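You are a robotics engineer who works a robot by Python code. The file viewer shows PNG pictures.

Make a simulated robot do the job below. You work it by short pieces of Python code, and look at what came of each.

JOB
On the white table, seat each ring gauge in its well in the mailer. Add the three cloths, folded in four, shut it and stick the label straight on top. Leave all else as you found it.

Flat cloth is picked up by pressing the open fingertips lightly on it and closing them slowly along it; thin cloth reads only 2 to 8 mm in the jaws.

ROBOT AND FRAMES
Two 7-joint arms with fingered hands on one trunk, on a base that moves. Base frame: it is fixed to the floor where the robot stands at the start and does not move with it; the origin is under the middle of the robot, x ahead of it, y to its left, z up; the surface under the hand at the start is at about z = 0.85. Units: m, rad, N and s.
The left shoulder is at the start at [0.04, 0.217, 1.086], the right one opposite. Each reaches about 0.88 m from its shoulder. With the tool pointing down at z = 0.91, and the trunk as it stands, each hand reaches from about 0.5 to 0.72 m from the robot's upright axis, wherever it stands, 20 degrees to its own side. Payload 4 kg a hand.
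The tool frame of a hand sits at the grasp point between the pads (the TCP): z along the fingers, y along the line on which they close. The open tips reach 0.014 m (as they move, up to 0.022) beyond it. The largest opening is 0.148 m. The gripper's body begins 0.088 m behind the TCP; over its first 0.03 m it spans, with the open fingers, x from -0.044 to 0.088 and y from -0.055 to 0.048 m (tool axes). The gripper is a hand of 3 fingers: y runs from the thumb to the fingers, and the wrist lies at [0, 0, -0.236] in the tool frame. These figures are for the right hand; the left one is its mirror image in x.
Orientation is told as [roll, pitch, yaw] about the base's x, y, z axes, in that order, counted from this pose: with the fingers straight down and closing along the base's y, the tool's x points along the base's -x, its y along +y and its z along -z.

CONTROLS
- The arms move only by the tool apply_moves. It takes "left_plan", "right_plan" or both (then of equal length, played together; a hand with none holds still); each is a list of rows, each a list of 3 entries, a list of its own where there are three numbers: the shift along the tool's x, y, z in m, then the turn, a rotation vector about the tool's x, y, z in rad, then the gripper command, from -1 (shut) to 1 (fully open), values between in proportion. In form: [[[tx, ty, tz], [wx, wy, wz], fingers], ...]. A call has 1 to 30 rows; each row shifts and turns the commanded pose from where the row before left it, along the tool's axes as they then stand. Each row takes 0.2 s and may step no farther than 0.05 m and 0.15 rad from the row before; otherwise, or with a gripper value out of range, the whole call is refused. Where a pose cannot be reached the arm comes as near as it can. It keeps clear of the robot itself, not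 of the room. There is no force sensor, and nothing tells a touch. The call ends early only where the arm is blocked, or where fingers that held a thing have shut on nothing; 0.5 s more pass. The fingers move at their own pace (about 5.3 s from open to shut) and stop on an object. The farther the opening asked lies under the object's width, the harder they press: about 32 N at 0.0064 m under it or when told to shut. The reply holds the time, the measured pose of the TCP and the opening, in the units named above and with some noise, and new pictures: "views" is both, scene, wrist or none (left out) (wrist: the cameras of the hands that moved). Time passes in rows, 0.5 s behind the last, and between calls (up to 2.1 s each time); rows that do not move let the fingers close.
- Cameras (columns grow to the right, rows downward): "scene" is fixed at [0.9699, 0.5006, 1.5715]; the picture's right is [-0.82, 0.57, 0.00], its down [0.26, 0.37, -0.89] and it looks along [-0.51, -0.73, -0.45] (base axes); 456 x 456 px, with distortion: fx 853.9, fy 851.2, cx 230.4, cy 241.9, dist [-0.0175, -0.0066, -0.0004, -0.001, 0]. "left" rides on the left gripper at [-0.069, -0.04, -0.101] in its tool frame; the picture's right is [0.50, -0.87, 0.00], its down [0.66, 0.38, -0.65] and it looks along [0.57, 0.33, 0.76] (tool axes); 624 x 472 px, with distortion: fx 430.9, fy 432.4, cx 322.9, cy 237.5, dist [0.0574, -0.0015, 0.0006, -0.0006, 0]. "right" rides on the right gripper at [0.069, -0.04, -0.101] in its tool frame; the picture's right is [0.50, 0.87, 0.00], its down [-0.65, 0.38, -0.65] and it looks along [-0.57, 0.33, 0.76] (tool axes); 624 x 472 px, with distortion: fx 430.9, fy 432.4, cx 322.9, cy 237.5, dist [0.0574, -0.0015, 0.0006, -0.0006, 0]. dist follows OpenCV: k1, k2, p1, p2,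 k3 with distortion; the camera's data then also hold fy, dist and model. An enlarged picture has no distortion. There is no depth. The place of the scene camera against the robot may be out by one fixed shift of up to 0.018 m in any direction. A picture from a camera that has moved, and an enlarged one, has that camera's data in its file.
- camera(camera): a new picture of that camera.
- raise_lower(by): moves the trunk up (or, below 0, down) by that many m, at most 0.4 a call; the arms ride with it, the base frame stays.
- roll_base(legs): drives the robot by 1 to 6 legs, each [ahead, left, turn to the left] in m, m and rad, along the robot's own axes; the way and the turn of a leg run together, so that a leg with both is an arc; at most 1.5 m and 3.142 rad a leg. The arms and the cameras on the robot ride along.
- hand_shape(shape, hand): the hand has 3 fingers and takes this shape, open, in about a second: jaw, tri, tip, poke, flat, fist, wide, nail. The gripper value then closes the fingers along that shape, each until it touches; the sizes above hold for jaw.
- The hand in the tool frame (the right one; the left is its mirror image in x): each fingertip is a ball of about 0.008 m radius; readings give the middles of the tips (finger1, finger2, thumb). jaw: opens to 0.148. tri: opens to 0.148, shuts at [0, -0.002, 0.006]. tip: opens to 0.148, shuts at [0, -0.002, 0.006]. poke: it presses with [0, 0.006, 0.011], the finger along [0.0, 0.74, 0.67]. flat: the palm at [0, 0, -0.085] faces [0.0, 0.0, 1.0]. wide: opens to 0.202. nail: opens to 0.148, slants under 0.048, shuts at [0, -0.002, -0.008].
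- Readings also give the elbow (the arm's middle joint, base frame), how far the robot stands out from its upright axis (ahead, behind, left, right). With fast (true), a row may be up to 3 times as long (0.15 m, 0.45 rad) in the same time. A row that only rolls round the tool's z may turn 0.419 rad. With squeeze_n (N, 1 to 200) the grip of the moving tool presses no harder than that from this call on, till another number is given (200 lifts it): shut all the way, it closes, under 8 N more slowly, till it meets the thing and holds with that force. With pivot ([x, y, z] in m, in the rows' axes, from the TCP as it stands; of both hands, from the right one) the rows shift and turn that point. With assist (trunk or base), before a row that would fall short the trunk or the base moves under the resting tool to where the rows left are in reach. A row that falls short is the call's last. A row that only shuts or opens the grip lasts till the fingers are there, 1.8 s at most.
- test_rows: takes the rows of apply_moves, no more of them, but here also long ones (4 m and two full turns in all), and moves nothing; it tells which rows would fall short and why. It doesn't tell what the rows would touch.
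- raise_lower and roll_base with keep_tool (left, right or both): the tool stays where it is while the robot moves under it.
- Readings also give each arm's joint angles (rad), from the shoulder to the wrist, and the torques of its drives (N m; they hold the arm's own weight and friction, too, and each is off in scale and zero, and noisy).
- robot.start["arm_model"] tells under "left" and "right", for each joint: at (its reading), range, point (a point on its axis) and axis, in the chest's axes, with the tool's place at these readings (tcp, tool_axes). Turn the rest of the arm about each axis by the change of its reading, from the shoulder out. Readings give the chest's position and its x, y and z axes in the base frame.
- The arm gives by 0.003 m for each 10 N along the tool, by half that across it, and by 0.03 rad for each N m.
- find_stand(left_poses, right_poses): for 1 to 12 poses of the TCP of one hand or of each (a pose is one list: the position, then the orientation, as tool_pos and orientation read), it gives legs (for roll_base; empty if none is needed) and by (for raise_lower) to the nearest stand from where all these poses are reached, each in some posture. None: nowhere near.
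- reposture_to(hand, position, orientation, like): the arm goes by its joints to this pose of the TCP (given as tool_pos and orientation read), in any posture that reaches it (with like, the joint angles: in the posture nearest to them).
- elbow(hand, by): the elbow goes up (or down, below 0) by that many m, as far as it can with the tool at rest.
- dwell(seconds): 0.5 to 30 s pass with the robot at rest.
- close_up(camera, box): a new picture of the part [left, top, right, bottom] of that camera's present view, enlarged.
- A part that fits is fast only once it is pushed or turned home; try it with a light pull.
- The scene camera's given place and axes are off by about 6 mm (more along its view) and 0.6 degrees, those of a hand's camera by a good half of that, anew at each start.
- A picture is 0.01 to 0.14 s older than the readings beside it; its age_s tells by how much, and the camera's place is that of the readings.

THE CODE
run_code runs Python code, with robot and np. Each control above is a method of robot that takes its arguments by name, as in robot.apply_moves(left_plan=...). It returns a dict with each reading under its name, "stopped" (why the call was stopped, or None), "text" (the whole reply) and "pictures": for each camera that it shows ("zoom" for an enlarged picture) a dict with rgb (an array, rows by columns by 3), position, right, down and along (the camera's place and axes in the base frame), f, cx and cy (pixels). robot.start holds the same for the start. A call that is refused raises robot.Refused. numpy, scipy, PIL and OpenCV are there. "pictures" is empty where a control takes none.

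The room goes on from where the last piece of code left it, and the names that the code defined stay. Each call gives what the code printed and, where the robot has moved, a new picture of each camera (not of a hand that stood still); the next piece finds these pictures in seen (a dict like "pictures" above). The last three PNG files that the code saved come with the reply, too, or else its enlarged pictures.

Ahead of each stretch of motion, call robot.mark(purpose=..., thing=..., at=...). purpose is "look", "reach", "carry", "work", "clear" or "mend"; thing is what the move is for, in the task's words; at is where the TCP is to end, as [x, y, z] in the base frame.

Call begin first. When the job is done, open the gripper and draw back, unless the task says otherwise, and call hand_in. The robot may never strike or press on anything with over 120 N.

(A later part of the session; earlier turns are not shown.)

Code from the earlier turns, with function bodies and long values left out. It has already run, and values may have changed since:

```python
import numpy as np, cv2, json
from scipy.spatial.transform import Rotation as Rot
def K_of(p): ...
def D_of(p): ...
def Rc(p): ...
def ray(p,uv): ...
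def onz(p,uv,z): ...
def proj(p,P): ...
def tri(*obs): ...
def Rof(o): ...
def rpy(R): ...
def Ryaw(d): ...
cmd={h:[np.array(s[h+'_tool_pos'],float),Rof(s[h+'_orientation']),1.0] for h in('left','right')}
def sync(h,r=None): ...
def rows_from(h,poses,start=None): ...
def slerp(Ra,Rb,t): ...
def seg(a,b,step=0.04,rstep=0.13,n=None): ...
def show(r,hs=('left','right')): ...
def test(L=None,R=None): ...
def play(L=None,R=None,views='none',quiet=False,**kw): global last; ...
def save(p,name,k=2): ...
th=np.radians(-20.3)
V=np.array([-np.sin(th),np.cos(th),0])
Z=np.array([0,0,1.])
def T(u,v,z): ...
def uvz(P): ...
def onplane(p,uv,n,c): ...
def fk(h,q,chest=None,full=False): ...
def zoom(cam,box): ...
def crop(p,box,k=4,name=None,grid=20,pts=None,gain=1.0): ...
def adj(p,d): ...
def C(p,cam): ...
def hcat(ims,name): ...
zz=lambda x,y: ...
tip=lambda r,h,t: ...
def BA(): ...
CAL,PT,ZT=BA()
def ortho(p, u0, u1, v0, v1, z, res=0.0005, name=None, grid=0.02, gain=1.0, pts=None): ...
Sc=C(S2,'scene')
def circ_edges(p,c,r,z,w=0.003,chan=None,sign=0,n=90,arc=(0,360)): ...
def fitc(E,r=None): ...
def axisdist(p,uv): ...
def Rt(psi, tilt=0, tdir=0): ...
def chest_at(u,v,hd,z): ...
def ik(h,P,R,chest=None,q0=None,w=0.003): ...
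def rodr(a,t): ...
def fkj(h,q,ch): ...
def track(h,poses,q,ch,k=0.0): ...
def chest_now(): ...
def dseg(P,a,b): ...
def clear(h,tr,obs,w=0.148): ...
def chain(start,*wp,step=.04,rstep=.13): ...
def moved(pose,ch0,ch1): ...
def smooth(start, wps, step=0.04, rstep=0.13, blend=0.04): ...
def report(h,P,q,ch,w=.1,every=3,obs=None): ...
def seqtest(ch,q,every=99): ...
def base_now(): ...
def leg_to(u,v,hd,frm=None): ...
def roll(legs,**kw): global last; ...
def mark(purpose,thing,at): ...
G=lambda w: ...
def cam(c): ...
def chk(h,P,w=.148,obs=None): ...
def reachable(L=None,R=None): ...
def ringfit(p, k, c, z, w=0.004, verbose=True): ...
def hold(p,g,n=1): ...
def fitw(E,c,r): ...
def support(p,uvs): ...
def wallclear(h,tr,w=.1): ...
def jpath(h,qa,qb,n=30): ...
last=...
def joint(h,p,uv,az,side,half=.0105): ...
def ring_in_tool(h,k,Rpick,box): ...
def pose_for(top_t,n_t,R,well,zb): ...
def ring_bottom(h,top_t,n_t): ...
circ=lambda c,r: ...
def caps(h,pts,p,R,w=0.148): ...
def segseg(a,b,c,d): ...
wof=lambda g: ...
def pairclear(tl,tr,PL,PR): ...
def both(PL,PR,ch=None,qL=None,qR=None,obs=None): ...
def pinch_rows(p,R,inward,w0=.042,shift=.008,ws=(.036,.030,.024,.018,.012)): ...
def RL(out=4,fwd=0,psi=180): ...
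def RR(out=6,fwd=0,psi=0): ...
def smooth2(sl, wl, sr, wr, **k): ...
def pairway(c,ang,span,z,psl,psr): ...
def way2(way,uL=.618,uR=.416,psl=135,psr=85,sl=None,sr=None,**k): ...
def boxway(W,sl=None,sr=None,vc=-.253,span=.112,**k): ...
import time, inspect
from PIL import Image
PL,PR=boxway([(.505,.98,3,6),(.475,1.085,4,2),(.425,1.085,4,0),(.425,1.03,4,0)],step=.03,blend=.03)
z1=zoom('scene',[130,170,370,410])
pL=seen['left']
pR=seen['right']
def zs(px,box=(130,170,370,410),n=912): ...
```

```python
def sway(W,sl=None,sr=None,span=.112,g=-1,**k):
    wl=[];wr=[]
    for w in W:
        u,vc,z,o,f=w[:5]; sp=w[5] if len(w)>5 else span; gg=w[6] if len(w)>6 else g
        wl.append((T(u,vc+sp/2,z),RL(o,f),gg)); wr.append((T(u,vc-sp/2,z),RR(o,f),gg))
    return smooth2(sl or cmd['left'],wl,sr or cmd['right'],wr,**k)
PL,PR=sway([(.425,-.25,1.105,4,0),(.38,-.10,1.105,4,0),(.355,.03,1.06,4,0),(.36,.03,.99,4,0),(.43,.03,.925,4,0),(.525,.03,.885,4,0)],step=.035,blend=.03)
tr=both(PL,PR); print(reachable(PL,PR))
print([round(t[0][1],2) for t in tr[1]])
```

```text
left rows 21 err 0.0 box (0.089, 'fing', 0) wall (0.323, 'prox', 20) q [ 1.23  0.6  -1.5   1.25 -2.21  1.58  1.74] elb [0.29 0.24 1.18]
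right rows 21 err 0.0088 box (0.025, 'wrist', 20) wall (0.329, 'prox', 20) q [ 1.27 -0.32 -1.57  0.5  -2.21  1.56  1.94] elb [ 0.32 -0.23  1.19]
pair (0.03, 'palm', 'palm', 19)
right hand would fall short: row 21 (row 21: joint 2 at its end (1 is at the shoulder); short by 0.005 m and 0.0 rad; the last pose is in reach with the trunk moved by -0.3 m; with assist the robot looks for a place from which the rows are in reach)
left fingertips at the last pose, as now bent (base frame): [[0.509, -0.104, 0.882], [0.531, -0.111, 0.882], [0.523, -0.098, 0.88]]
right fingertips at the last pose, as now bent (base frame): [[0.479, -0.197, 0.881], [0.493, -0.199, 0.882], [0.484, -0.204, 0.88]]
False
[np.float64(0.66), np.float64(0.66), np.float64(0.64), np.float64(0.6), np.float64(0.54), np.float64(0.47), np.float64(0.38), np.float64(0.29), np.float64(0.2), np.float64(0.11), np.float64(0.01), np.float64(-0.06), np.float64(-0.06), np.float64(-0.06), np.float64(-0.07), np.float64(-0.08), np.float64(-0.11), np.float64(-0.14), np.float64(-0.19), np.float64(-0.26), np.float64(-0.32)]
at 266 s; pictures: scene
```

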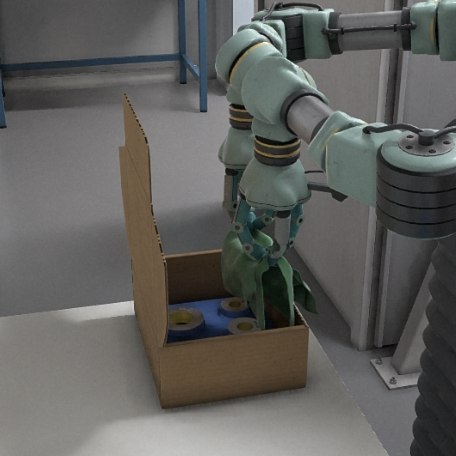

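```python
PL,PR=sway([(.425,-.25,1.105,4,0),(.38,-.10,1.105,4,0),(.35,.025,1.06,4,0),(.355,.025,.99,4,0),(.425,.025,.925,4,3),(.515,.025,.875,4,8)],step=.035,blend=.03)
tr=both(PL,PR); ok=reachable(PL,PR); print(ok)
if ok:
    mark('mend','green cloth',PL[-1][0])
    r=play(PL,PR)
    z1=zoom('scene',[216,250,456,456]); Image.fromarray(z1['rgb']).resize((912,int(912*z1['rgb'].shape[0]/z1['rgb'].shape[1]))).save('z1.png')
```

```text
left rows 21 err 0.0 box (0.089, 'fing', 0) wall (0.34, 'prox', 20) q [ 1.16  0.68 -1.47  1.46 -2.35  1.46  1.94] elb [0.27 0.27 1.17]
right rows 21 err 0.0 box (0.024, 'cam', 20) wall (0.34, 'prox', 20) q [ 1.19 -0.2  -1.5   0.83 -2.49  1.54  2.18] elb [ 0.32 -0.27  1.16]
pair (0.03, 'palm', 'palm', 20)
True
t 271.5 stopped None
left [0.5123, -0.1001, 0.8733] [  4.1   7.6 160.1] w 0.0093 err [ 0.0012  0.0026 -0.0017] q [1.148, 0.691, -1.445, 1.468, -2.358, 1.48, 1.934]
right [0.4735, -0.2051, 0.875] [  3.9  -7.9 -19.9] w 0.0 err [0.0012 0.0026 0.    ] q [1.203, -0.197, -1.522, 0.85, -2.47, 1.541, 2.196]
at 272 s; pictures: scene, right, left, z1.png
```

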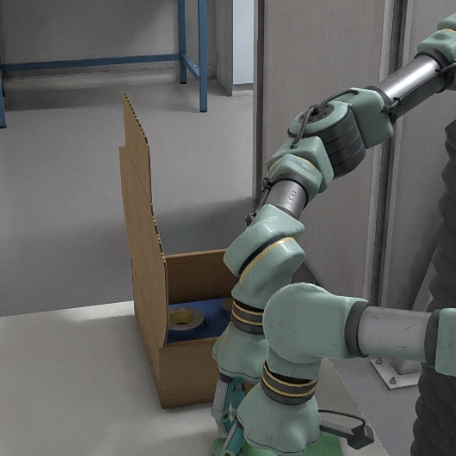

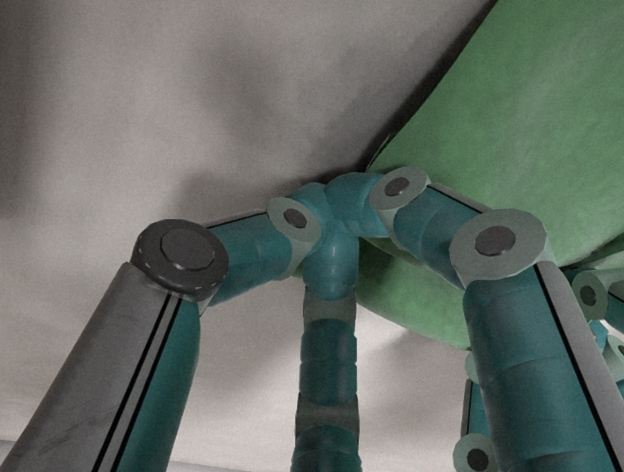

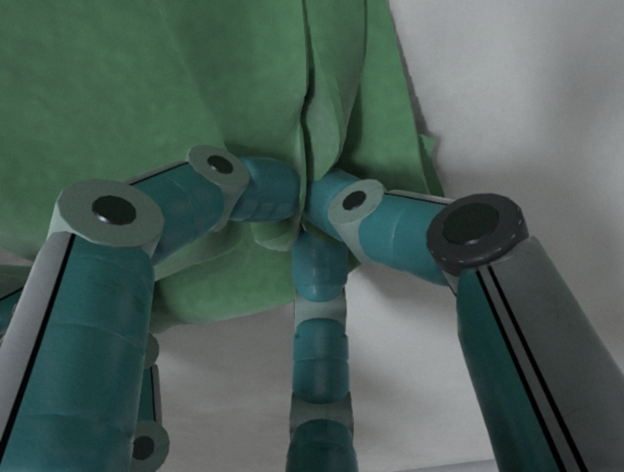

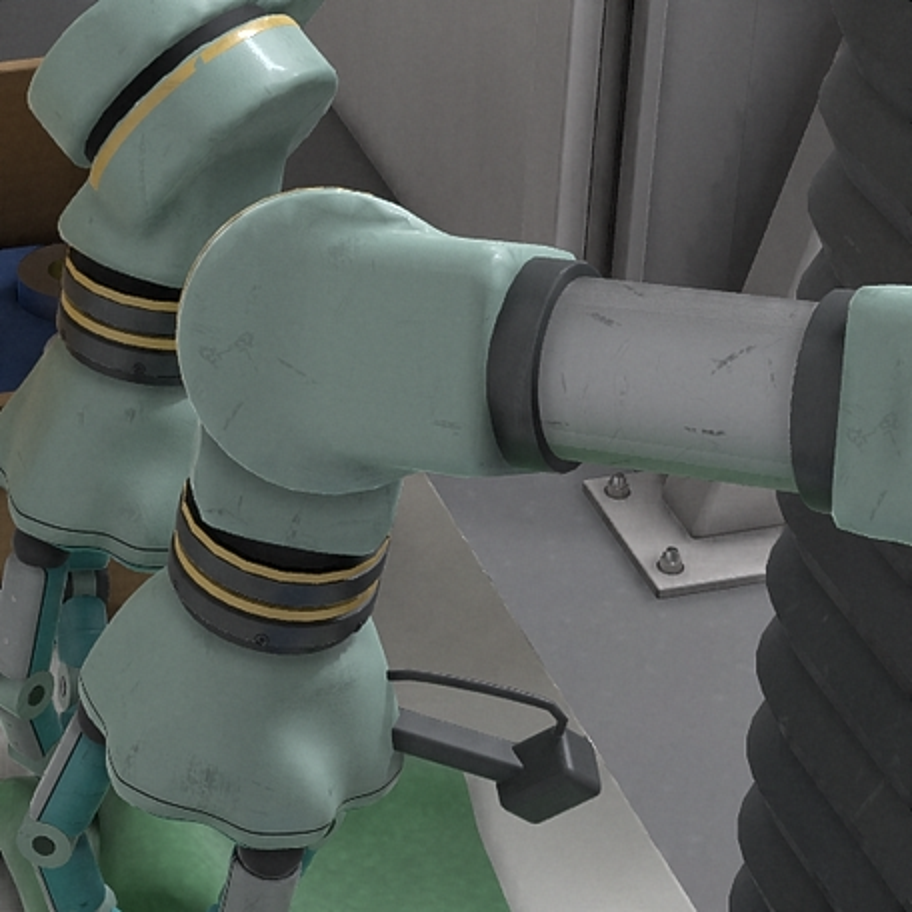

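```python
g=G(.046)
mark('reach','green cloth',T(.40,.025,.95))
L0=hold(cmd['left'],g,1);R0=hold(cmd['right'],g,1)
PL,PR=sway([(.51,.025,.915,4,6),(.46,.025,.96,4,3),(.40,.025,.96,4,0)],g=g,step=.03,blend=.03)
both(PL,PR)
r=play(L0+PL,R0+PR,views='wrist')
pL=r['pictures']['left'];pR=r['pictures']['right']
Lc=C(pL,'left');Rc_=C(pR,'right')
hcat([ortho(Lc,.32,.60,-.10,.16,.853,res=.0005,gain=1.3),ortho(Rc_,.32,.60,-.10,.16,.853,res=.0005,gain=1.3)],'o1')
```

```text
left rows 7 err 0.0 box (0.118, 'prox', 2) wall (0.341, 'prox', 0) q [ 1.28  0.88 -1.47  1.94 -2.31  1.77  2.08] elb [0.24 0.32 1.21]
right rows 7 err 0.0 box (0.021, 'prox', 0) wall (0.341, 'prox', 0) q [ 1.31 -0.05 -1.51  1.44 -2.43  1.86  2.46] elb [ 0.35 -0.32  1.19]
pair (0.03, 'palm', 'palm', 6)
t 274.4 stopped None
left [0.4043, -0.0606, 0.9589] [  4.1   0.  160.3] w 0.0458 err [ 0.001   0.0022 -0.0011] q [1.264, 0.89, -1.45, 1.953, -2.313, 1.77, 2.08]
right [0.3655, -0.1661, 0.9601] [  4.   -0.2 -19.9] w 0.0458 err [0.0011 0.0017 0.0001] q [1.314, -0.058, -1.518, 1.442, -2.424, 1.855, 2.468]
at 274 s; pictures: scene, right, left, o1.png
```

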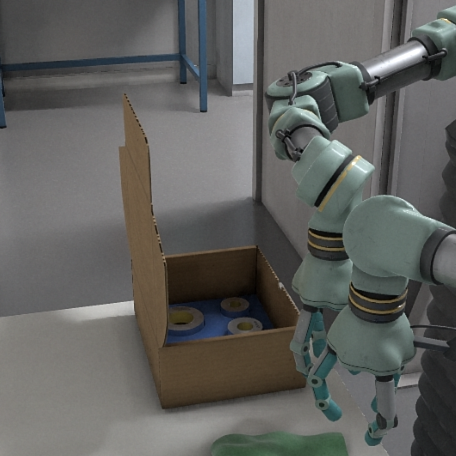

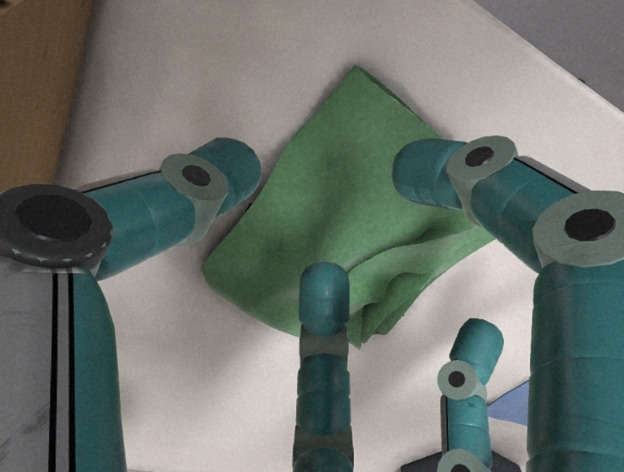

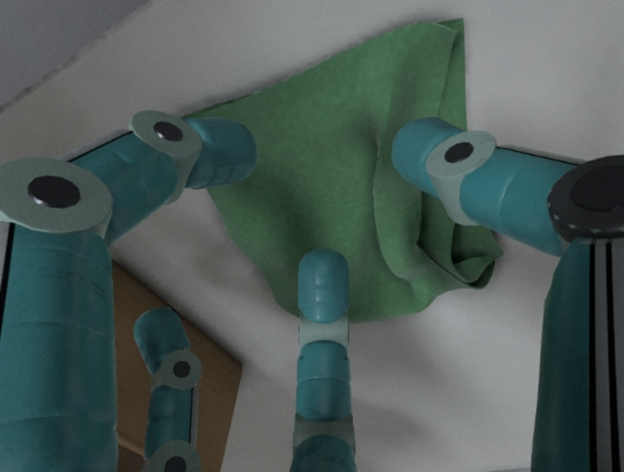

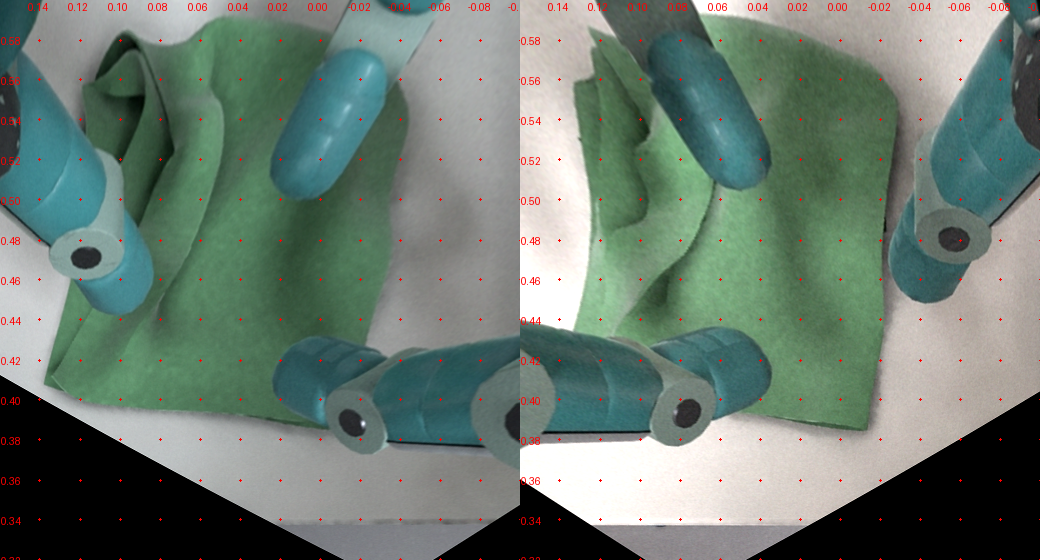

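```python
print(last['left_fingertips'],last['right_fingertips'])
zl=zoom('left',[380,0,520,140]); zr=zoom('right',[290,40,450,200])
ZL=C(zl,'left');ZR=C(zr,'right')
hcat([ortho(ZL,.385,.475,.075,.15,.853,res=.00015,gain=2.0,grid=.01),ortho(ZR,.37,.46,-.035,.04,.853,res=.00015,gain=1.3,grid=.01)],'o1')
```

```text
[[-0.027, 0.0151, 0.0053], [0.0276, 0.0153, 0.006], [0.0, -0.0308, 0.0062]] [[0.0267, 0.0162, 0.0062], [-0.0273, 0.0156, 0.0061], [-0.0003, -0.0312, 0.0057]]
at 274 s; pictures: o1.png
```

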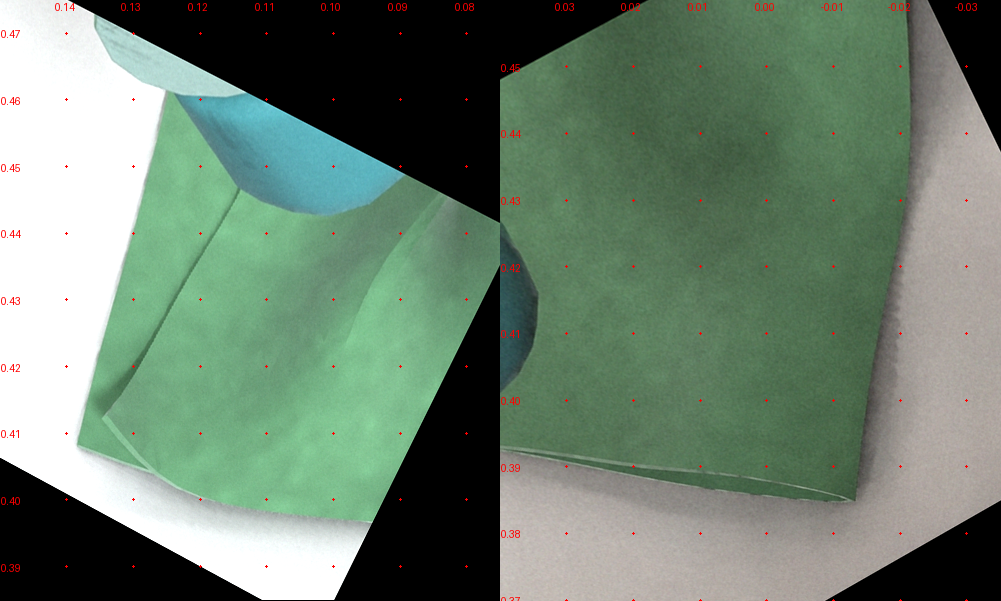

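```python
def pair(u,vc,z,span,ang=0,out=4,fwd=0,g=-1,dzr=0.):
    Rz=Rot.from_rotvec(Z*np.radians(ang)).as_matrix();c=T(u,vc,z);d=Rz@V*span/2
    return (c+d,Rz@RL(out,fwd),g),(c-d+Z*dzr,Rz@RR(out,fwd),g)
def pway(W,sl=None,sr=None,**k):
    return smooth2(sl or cmd['left'],[w[0] for w in W],sr or cmd['right'],[w[1] for w in W],**k)
g=G(.046)
A=pair(.424,.056,.89,.115,-8,g=g);B=pair(.424,.056,.862,.115,-8,g=g,dzr=-.001)
print(uvz(B[0][0]),uvz(B[1][0]))
PL,PR=pway([A,B],step=.025,blend=.02)
both(PL,PR)
mark('reach','green cloth',B[0][0])
r=play(PL,PR,views='wrist')
print(r['left_fingertips'],r['right_fingertips'],uvz(r['left_tool_pos']),uvz(r['right_tool_pos']))
```

```text
[0.432  0.1129 0.862 ] [ 0.416  -0.0009  0.861 ]
left rows 6 err 0.0 box (0.171, 'prox', 0) wall (0.42, 'prox', 4) q [ 1.12  0.82 -1.5   1.64 -2.3   1.54  1.81] elb [0.23 0.31 1.17]
right rows 6 err 0.0 box (0.038, 'prox', 1) wall (0.428, 'prox', 5) q [ 1.13 -0.18 -1.54  1.1  -2.51  1.68  2.5 ] elb [ 0.31 -0.28  1.14]
pair (0.03, 'palm', 'palm', 0)
t 276.1 stopped None
left [0.4455, -0.0416, 0.8661] [  3.5   0.3 152.5] w 0.0467 err [0.0011 0.0024 0.0041] q [1.138, 0.84, -1.515, 1.665, -2.295, 1.534, 1.833]
right [0.3903, -0.1439, 0.8659] [  3.6  -0.1 -27.7] w 0.0467 err [0.0005 0.0013 0.0049] q [1.145, -0.19, -1.55, 1.1, -2.501, 1.689, 2.499]
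[[-0.027, 0.0151, 0.0053], [0.0276, 0.0153, 0.006], [0.0, -0.0308, 0.0062]] [[0.0267, 0.0162, 0.0062], [-0.0273, 0.0156, 0.0061], [-0.0001, -0.03, 0.0051]] [0.4323 0.1155 0.8661] [0.416  0.0004 0.8659]
at 276 s; pictures: scene, right, left
```

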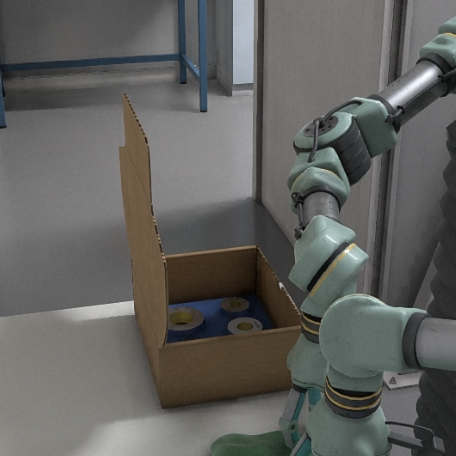

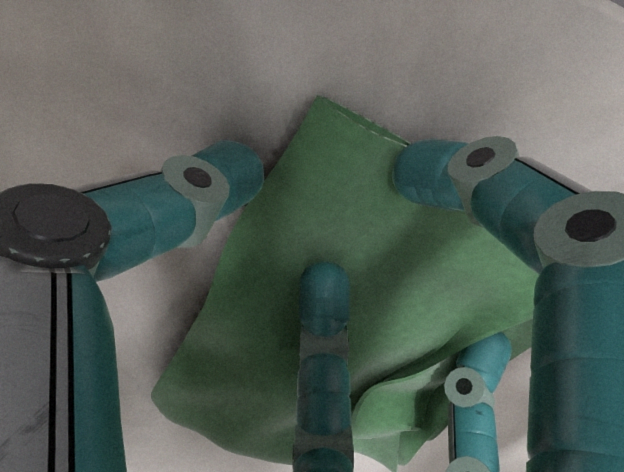

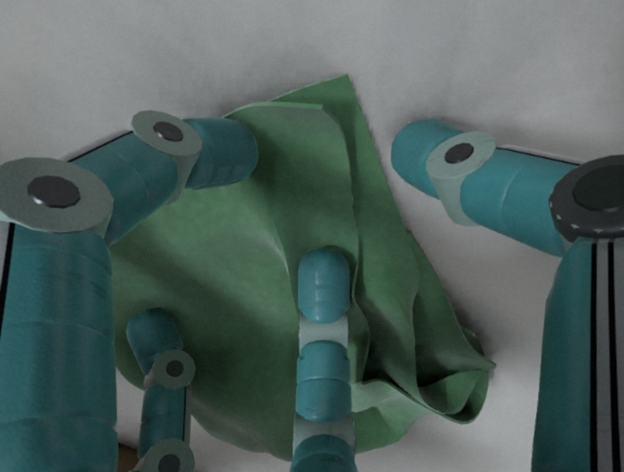

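```python
Cc=pair(.424,.056,.862,.101,-8,g=-1,dzr=-.001)
PL=seg(cmd['left'],Cc[0],n=7);PR=seg(cmd['right'],Cc[1],n=7)
PL+=hold(Cc[0],-1,3);PR+=hold(Cc[1],-1,3)
mark('work','green cloth',Cc[0][0])
r=play(PL,PR)
print(r['left_fingertips'],r['right_fingertips'])
```

```text
t 278.9 stopped None
left [0.4421, -0.0477, 0.8645] [  4.    0.  152.3] w 0.0029 err [0.0011 0.0024 0.0025] q [1.134, 0.829, -1.513, 1.667, -2.293, 1.536, 1.84]
right [0.3945, -0.1366, 0.8646] [  4.   -0.1 -27.8] w 0.0078 err [0.0013 0.0024 0.0036] q [1.141, -0.213, -1.545, 1.065, -2.498, 1.677, 2.492]
[[-0.0063, 0.0085, 0.0054], [0.0064, -0.0011, 0.0013], [0.0002, -0.0052, 0.0047]] [[0.009, 0.0063, 0.0028], [-0.0063, 0.0078, 0.0042], [0.0003, -0.008, 0.0055]]
at 279 s; pictures: scene, right, left
```

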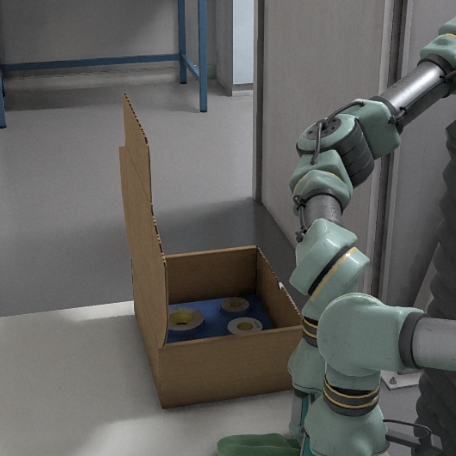

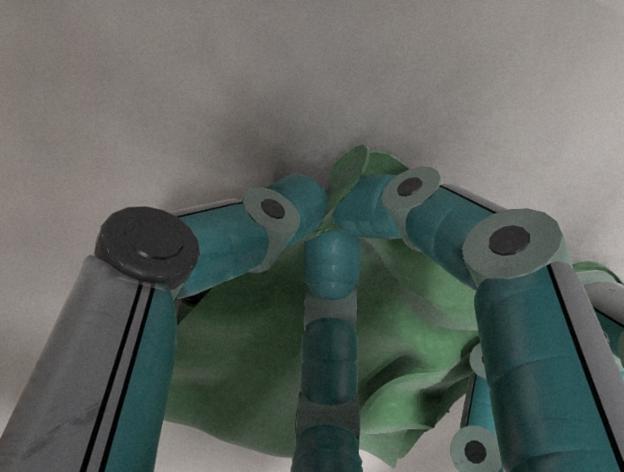

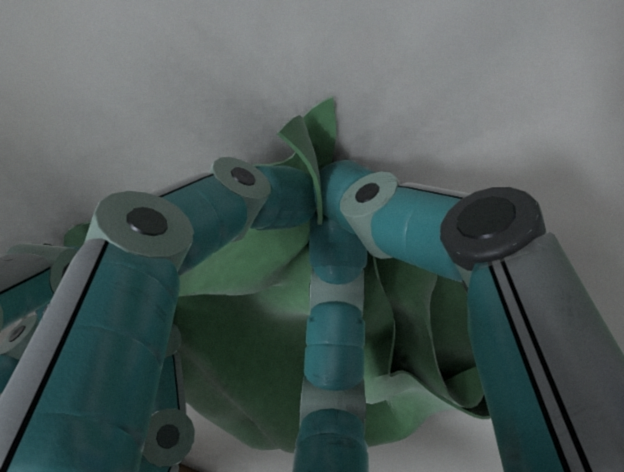

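```python
W=[pair(.424,.056,.90,.101,-6,5),pair(.43,.05,.99,.101,0,5)]
PL,PR=pway(W,step=.03,blend=.02)
both(PL,PR)
mark('carry','green cloth',W[-1][0][0])
r=play(PL,PR)
```

```text
left rows 6 err 0.0 box (0.171, 'prox', 5) wall (0.418, 'prox', 5) q [ 1.36  0.88 -1.46  1.82 -2.22  1.79  1.94] elb [0.24 0.33 1.23]
right rows 6 err 0.0 box (0.07, 'prox', 1) wall (0.418, 'prox', 5) q [ 1.37 -0.15 -1.48  1.22 -2.36  1.85  2.34] elb [ 0.34 -0.29  1.22]
pair (0.02, 'palm', 'palm', 0)
t 281.9 stopped None
left [0.4389, -0.0523, 0.9889] [  5.2  -0.1 160.2] w 0.0029 err [ 0.0007  0.0026 -0.0011] q [1.344, 0.899, -1.443, 1.841, -2.227, 1.792, 1.946]
right [0.4038, -0.1476, 0.9905] [  5.    0.1 -19.7] w 0.0078 err [0.0007 0.0021 0.0005] q [1.382, -0.152, -1.487, 1.234, -2.356, 1.85, 2.354]
at 282 s; pictures: scene, right, left
```

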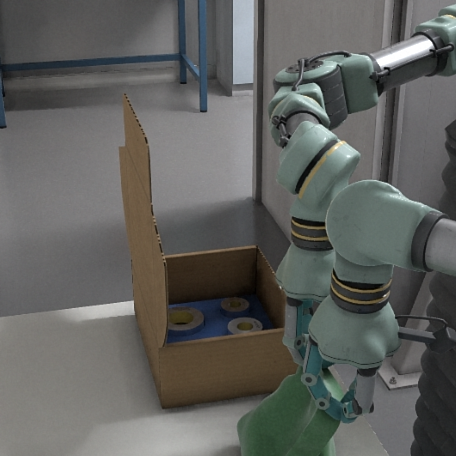

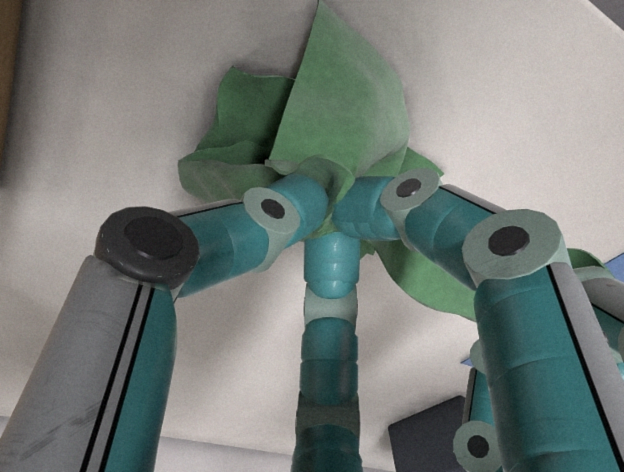

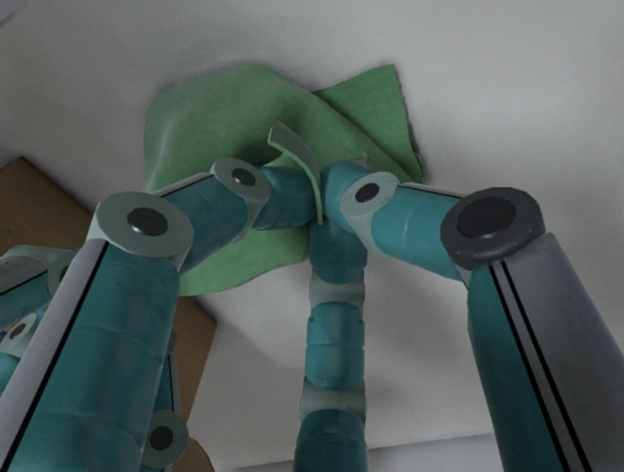

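```python
pL=seen['left'];pR=seen['right'];pS=seen['scene']
Lc=C(pL,'left');Rc_=C(pR,'right')
for px in [(320,0),(233,66),(180,162),(443,173),(408,120)]:
    print('R',px,[tuple(uvz(onz(Rc_,px,z)).round(3)) for z in (.853,.88,.91)])
for px in [(393,65),(424,178),(312,92),(250,63),(150,100),(145,190)]:
    print('L',px,[tuple(uvz(onz(Lc,px,z)).round(3)) for z in (.853,.88,.91)])
hcat([ortho(Lc,.32,.60,-.10,.20,.853,res=.0005,gain=1.5),ortho(Rc_,.32,.60,-.10,.20,.853,res=.0005,gain=1.2)],'o1')
z1=zoom('scene',[220,330,380,456]); Image.fromarray(z1['rgb']).resize((912,int(912*z1['rgb'].shape[0]/z1['rgb'].shape[1]))).save('z1.png')
```

```text
R (320, 0) [(np.float64(0.405), np.float64(-0.003), np.float64(0.853)), (np.float64(0.4), np.float64(-0.008), np.float64(0.88)), (np.float64(0.394), np.float64(-0.014), np.float64(0.91))]
R (233, 66) [(np.float64(0.455), np.float64(-0.027), np.float64(0.853)), (np.float64(0.444), np.float64(-0.03), np.float64(0.88)), (np.float64(0.432), np.float64(-0.033), np.float64(0.91))]
R (180, 162) [(np.float64(0.526), np.float64(-0.032), np.float64(0.853)), (np.float64(0.507), np.float64(-0.034), np.float64(0.88)), (np.float64(0.486), np.float64(-0.037), np.float64(0.91))]
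R (443, 173) [(np.float64(0.453), np.float64(0.122), np.float64(0.853)), (np.float64(0.442), np.float64(0.102), np.float64(0.88)), (np.float64(0.43), np.float64(0.08), np.float64(0.91))]
R (408, 120) [(np.float64(0.434), np.float64(0.076), np.float64(0.853)), (np.float64(0.425), np.float64(0.062), np.float64(0.88)), (np.float64(0.416), np.float64(0.046), np.float64(0.91))]
L (393, 65) [(np.float64(0.453), np.float64(0.119), np.float64(0.853)), (np.float64(0.443), np.float64(0.122), np.float64(0.88)), (np.float64(0.431), np.float64(0.126), np.float64(0.91))]
L (424, 178) [(np.float64(0.529), np.float64(0.108), np.float64(0.853)), (np.float64(0.51), np.float64(0.113), np.float64(0.88)), (np.float64(0.489), np.float64(0.118), np.float64(0.91))]
L (312, 92) [(np.float64(0.446), np.float64(0.073), np.float64(0.853)), (np.float64(0.436), np.float64(0.081), np.float64(0.88)), (np.float64(0.426), np.float64(0.091), np.float64(0.91))]
L (250, 63) [(np.float64(0.416), np.float64(0.051), np.float64(0.853)), (np.float64(0.41), np.float64(0.062), np.float64(0.88)), (np.float64(0.403), np.float64(0.074), np.float64(0.91))]
L (150, 100) [(np.float64(0.406), np.float64(-0.016), np.float64(0.853)), (np.float64(0.401), np.float64(0.003), np.float64(0.88)), (np.float64(0.396), np.float64(0.024), np.float64(0.91))]
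L (145, 190) [(np.float64(0.454), np.float64(-0.069), np.float64(0.853)), (np.float64(0.443), np.float64(-0.044), np.float64(0.88)), (np.float64(0.432), np.float64(-0.016), np.float64(0.91))]
at 282 s; pictures: o1.png, z1.png
```

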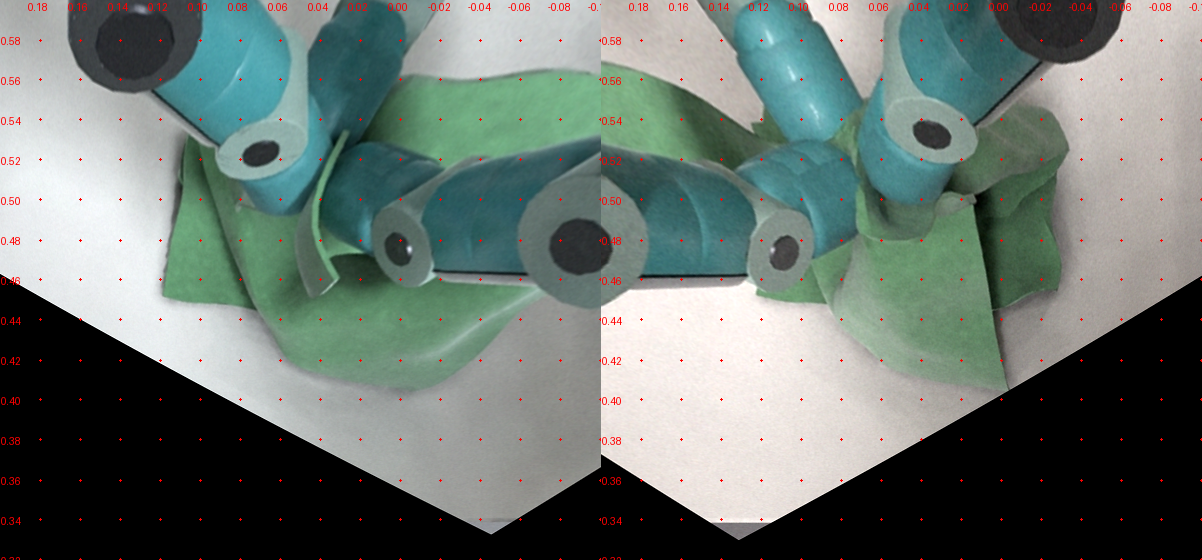

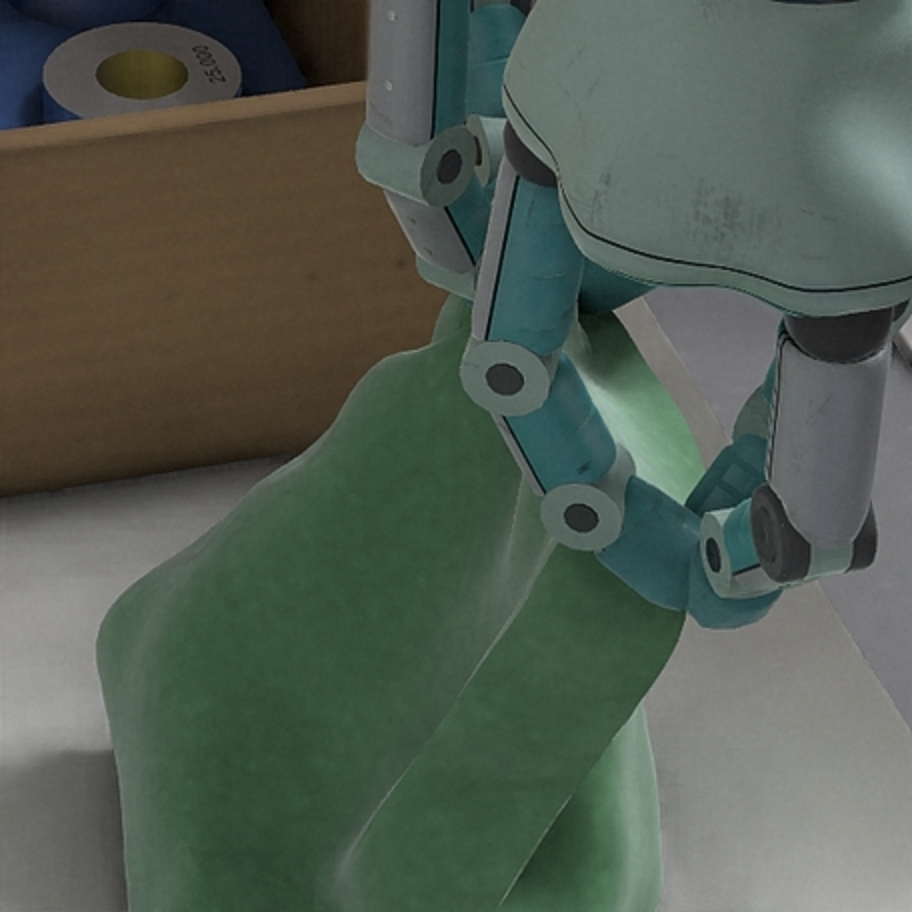

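```python
def eway(W,**k):
    wl=[(T(e[0]+d[0],e[1]+d[1],e[2]+d[2]),RL(ol,0),-1) for e,d,ol,orr in W]
    wr=[(T(*e),RR(orr,0),-1) for e,d,ol,orr in W]
    return smooth2(cmd['left'],wl,cmd['right'],wr,**k)
d0=(0,.101,0)
W1=[((.425,.02,1.008),d0,4,8),((.415,.095,1.008),d0,-4,16)]
PL,PR=eway(W1,step=.025,blend=.02)
tr=both(PL,PR);print(reachable(PL,PR))
W2=[((.418,.095,.992),d0,-4,16),((.452,.062,.958),d0,0,12),((.452,.008,.912),(0,.099,.01),4,7),((.42,-.032,.878),(0,.094,.03),6,4),((.41,-.04,.872),(0,.092,.04),6,4)]
QL,QR=smooth2(PL[-1],[(T(e[0]+d[0],e[1]+d[1],e[2]+d[2]),RL(ol,0),-1) for e,d,ol,orr in W2],PR[-1],[(T(*e),RR(orr,0),-1) for e,d,ol,orr in W2],step=.025,blend=.015)
tr2=both(QL,QR,qL=tr[0][-1][0],qR=tr[1][-1][0]);print(reachable(PL+QL,PR+QR))
```

```text
left rows 5 err 0.0 box (0.182, 'prox', 0) wall (0.421, 'prox', 0) q [ 1.46  1.03 -1.55  1.85 -2.31  1.9   1.78] elb [0.2  0.36 1.26]
right rows 5 err 0.0 box (0.114, 'prox', 0) wall (0.421, 'prox', 0) q [ 1.33 -0.3  -1.37  1.09 -2.37  1.71  2.4 ] elb [ 0.33 -0.23  1.21]
pair (0.025, 'palm', 'palm', 0)
True
left rows 11 err 0.0 box (0.146, 'palm', 10) wall (0.396, 'prox', 5) q [ 1.17  0.79 -1.46  1.85 -2.34  1.66  2.12] elb [0.25 0.3  1.18]
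right rows 11 err 0.0 box (0.025, 'prox', 10) wall (0.396, 'prox', 5) q [ 1.16 -0.05 -1.56  1.3  -2.48  1.7   2.42] elb [ 0.33 -0.32  1.14]
pair (0.019, 'palm', 'palm', 9)
True
at 282 s; pictures: scene
```

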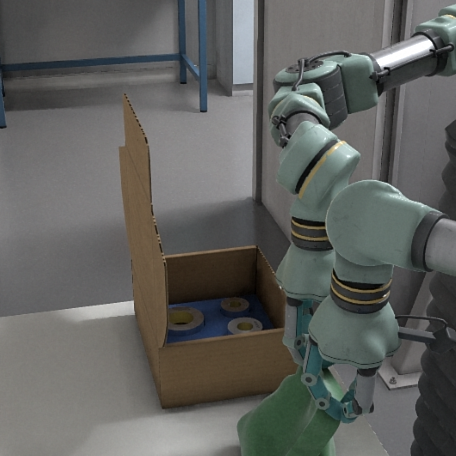

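```python
mark('mend','green cloth',QR[-1][0])
r=play(PL,PR)
```

```text
t 283.5 stopped None
left [0.4567, 0.0427, 1.0072] [ -4.1  -0.1 160.2] w 0.0029 err [-0.0005  0.0029 -0.0008] q [1.45, 1.045, -1.541, 1.866, -2.318, 1.909, 1.784]
right [0.4225, -0.0527, 1.008] [ 15.8  -0.1 -19.7] w 0.0078 err [0.0003 0.0022 0.    ] q [1.335, -0.307, -1.379, 1.087, -2.358, 1.705, 2.398]
at 284 s; pictures: scene, right, left
```

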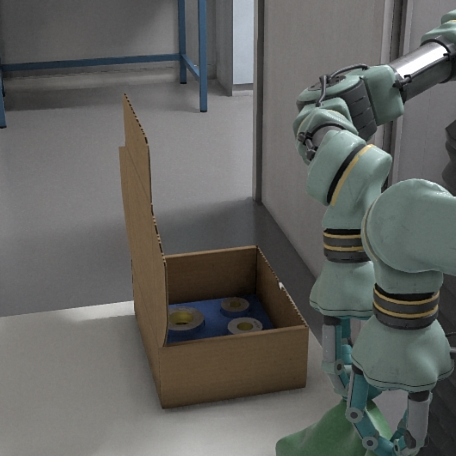

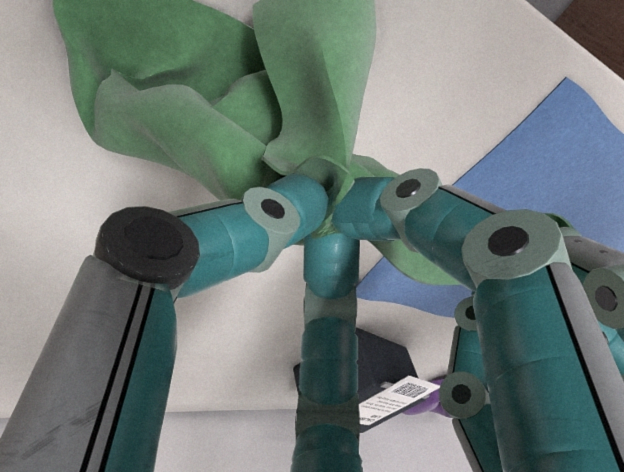

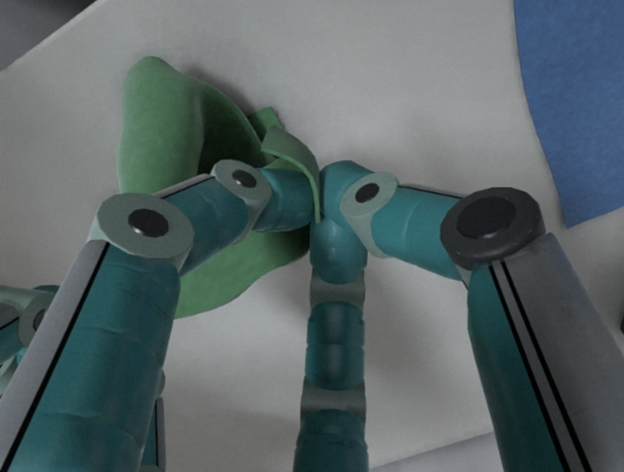

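```python
def P3(p): return np.round(uvz(p),3).tolist()
pL=seen['left'];pR=seen['right']
Lc=C(pL,'left');Rc_=C(pR,'right')
for px in [(150,57),(125,80),(120,185),(200,85),(245,115)]:
    print('L',px,[P3(onz(Lc,px,z)) for z in (.853,.88,.91,.94)])
for px in [(255,8),(375,0),(283,125),(110,70)]:
    print('R',px,[P3(onz(Rc_,px,z)) for z in (.853,.88,.91,.94)])
hcat([crop(pL,(90,30,340,330),3,gain=1.7),crop(pR,(200,0,420,300),3,gain=1.2)],'l1')
```

```text
L (150, 57) [[0.372, 0.119, 0.853], [0.369, 0.131, 0.88], [0.366, 0.143, 0.91], [0.363, 0.156, 0.94]]
L (125, 80) [[0.374, 0.098, 0.853], [0.371, 0.112, 0.88], [0.368, 0.127, 0.91], [0.365, 0.142, 0.94]]
L (120, 185) [[0.423, 0.044, 0.853], [0.415, 0.063, 0.88], [0.406, 0.085, 0.91], [0.397, 0.106, 0.94]]
L (200, 85) [[0.397, 0.133, 0.853], [0.392, 0.143, 0.88], [0.386, 0.154, 0.91], [0.38, 0.165, 0.94]]
L (245, 115) [[0.425, 0.145, 0.853], [0.417, 0.153, 0.88], [0.408, 0.163, 0.91], [0.399, 0.173, 0.94]]
R (255, 8) [[0.413, 0.097, 0.853], [0.405, 0.089, 0.88], [0.397, 0.081, 0.91], [0.388, 0.072, 0.94]]
R (375, 0) [[0.38, 0.154, 0.853], [0.376, 0.14, 0.88], [0.372, 0.124, 0.91], [0.367, 0.109, 0.94]]
R (283, 125) [[0.469, 0.143, 0.853], [0.455, 0.131, 0.88], [0.44, 0.116, 0.91], [0.424, 0.102, 0.94]]
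R (110, 70) [[0.476, 0.042, 0.853], [0.461, 0.041, 0.88], [0.445, 0.039, 0.91], [0.429, 0.037, 0.94]]
at 284 s; pictures: l1.png
```

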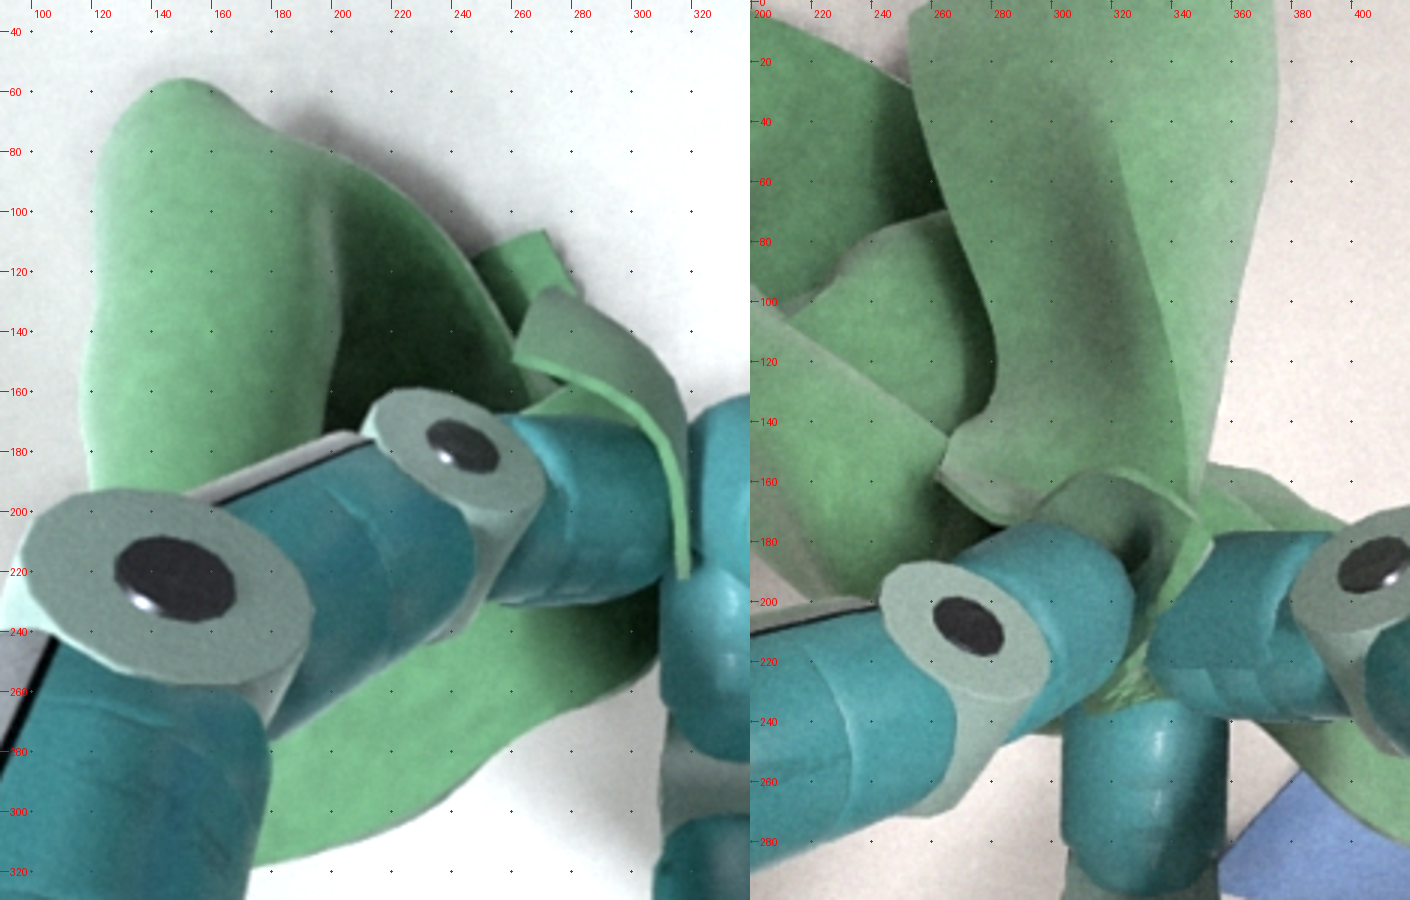

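```python
def keepsim(u,v,hd,z=None,n=8):
    c0=uvz(last['chest position']);h0=np.degrees(base_now()[1]-th);z=z or c0[2]
    q={h:last[h+'_joint angles'] for h in('left','right')};errs=[]
    for i in range(1,n+1):
        t=i/n;ch=chest_at(c0[0]+(u+.008-c0[0])*t,c0[1]+(v-c0[1])*t,h0+(hd-h0)*t,c0[2]+(z-c0[2])*t);tt={}
        for h in q:
            tt[h]=track(h,[tuple(cmd[h])],q[h],ch);q[h]=tt[h][-1][0]
        errs.append((round(tt['left'][0][1],3),round(tt['right'][0][1],3),pairclear(tt['left'],tt['right'],[cmd['left']],[cmd['right']])[0]))
    print(errs);print(q['left'].round(2),q['right'].round(2));return ch,q['left'],q['right']
ch,qL,qR=keepsim(.06,.12,0)
PL,PR=smooth2(cmd['left'],[(T(.435,.215,.995),RL(0,0,172),-1),(T(.49,.27,.96),RL(5,0,160),-1),(T(.525,.285,.935),RL(8,0,155),-1)],cmd['right'],[(T(.42,.115,.985),RR(12),-1),(T(.455,.175,.925),RR(8),-1),(T(.478,.208,.878),RR(8),-1)],step=.025)
t=both(PL,PR,ch,qL,qR)
g=G(.046)
P2L,P2R=smooth2(PL[-1],[(T(.55,.27,.95),Rt(140),-1),(T(.56,.26,.95),Rt(135),-1)],PR[-1],[(T(.45,.17,.93),Rt(30),g),(T(.405,.125,.862),Rt(45),g)])
t2=both(P2L,P2R,ch,t[0][-1][0],t[1][-1][0])
P3L,P3R=way2([(.22,1.13),(.2,1.08),(.07,.98),(.12,.92),(.17,.87)],.675,.41,sl=P2L[-1],sr=P2R[-1])
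t3=both(P3L,P3R,ch,t2[0][-1][0],t2[1][-1][0])
```

```text
[(0.0, 0.0, 0.026), (0.0, 0.0, 0.026), (0.0, 0.0, 0.026), (0.0, 0.0, 0.026), (0.0, 0.0, 0.026), (0.0, 0.0, 0.026), (0.0, 0.0, 0.026), (0.0, 0.0, 0.026)]
[ 1.36  0.41 -1.5   2.21 -2.47  2.17  2.6 ] [ 1.22  0.5  -1.35  2.26 -2.4   1.84  2.69]
left rows 9 err 0.0 box (0.252, 'prox', 0) wall (0.337, 'wrist', 8) q [ 1.23  0.72 -1.49  1.86 -2.29  1.66  1.77] elb [0.38 0.56 1.19]
right rows 9 err 0.0 box (0.077, 'fore1', 6) wall (0.37, 'prox', 8) q [ 1.11  0.1  -1.55  1.61 -2.53  1.71  2.56] elb [ 0.43 -0.1   1.13]
pair (0.026, 'palm', 'palm', 1)
left rows 8 err 0.0001 box (0.257, 'prox', 7) wall (0.298, 'prox', 7) q [ 1.39  0.54 -1.63  1.7  -2.28  1.74  1.42] elb [0.43 0.5  1.23]
right rows 8 err 0.0 box (0.072, 'elbow', 4) wall (0.376, 'prox', 0) q [ 1.22  0.22 -1.83  1.94 -2.52  1.67  2.09] elb [ 0.44 -0.15  1.16]
pair (0.025, 'fing', 'prox', 0)
left rows 19 err 0.0001 box (0.105, 'palm', 13) wall (0.183, 'prox', 18) q [ 1.28  0.04 -1.63  0.74 -2.18  1.56  1.05] elb [0.45 0.32 1.18]
right rows 19 err 0.0 box (0.065, 'elbow', 2) wall (0.375, 'elbow', 5) q [ 1.31  0.08 -1.89  1.84 -2.39  1.58  1.47] elb [ 0.46 -0.09  1.19]
pair (0.054, 'elbow', 'wrist', 18)
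at 284 s; pictures: none, as the robot has not moved
```

```python
mark('mend','green cloth',PR[-1][0])
keep={h:list(cmd[h]) for h in cmd}
r=roll([leg_to(.06,.12,0)],keep_tool='both')
print(r['left_joint angles'],r['right_joint angles'],r['left_grip_width'],r['right_grip_width'])
```

```text
t 290.5 stopped None base [0.0608 0.1196 0.    ] hd 0.17983420716470755 [0.0985, 0.0911, -0.351] chest [0.0665 0.1212 1.2863]
left [0.4125 0.1982 1.0071] [ -4.1253  -0.2292 180.499 ]
right [0.4132 0.0964 1.0083] [15.9855 -0.1719  0.4184]
[1.375, 0.412, -1.504, 2.222, -2.459, 2.162, 2.62] [1.208, 0.492, -1.33, 2.272, -2.423, 1.874, 2.677] 0.0029 0.0078
at 291 s; pictures: scene
```

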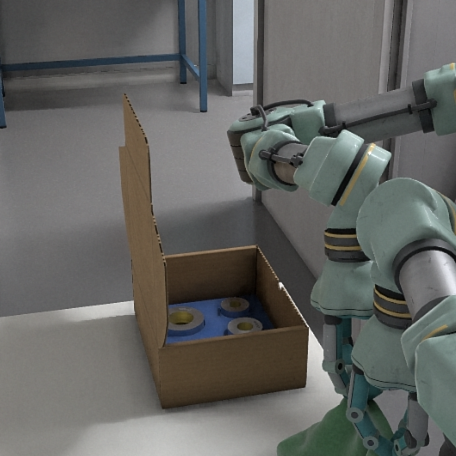

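```python
PL,PR=smooth2(cmd['left'],[(T(.425,.213,.992),RL(0,0,172),-1),(T(.485,.27,.955),RL(5,0,160),-1),(T(.525,.285,.925),RL(8,0,155),-1)],cmd['right'],[(T(.418,.112,.985),RR(12),-1),(T(.452,.172,.922),RR(8),-1),(T(.478,.21,.878),RR(8),-1)],step=.025)
t=both(PL,PR)
r=play(PL,PR)
```

```text
left rows 9 err 0.0 box (0.256, 'prox', 0) wall (0.337, 'wrist', 8) q [ 1.23  0.71 -1.5   1.84 -2.29  1.63  1.77] elb [0.38 0.56 1.19]
right rows 9 err 0.0 box (0.08, 'fore1', 6) wall (0.37, 'prox', 8) q [ 1.1   0.1  -1.53  1.6  -2.56  1.73  2.54] elb [ 0.43 -0.1   1.12]
pair (0.026, 'palm', 'palm', 0)
t 293.0 stopped None
left [0.5913, 0.0863, 0.9239] [  7.3   3.4 134.9] w 0.0026 err [ 0.      0.0011 -0.0011] q [1.225, 0.717, -1.496, 1.859, -2.3, 1.639, 1.773]
right [0.5225, 0.0326, 0.8797] [  8.2  -0.1 -20.3] w 0.0078 err [0.0013 0.0015 0.0017] q [1.103, 0.096, -1.524, 1.62, -2.567, 1.74, 2.546]
at 293 s; pictures: scene, right, left
```

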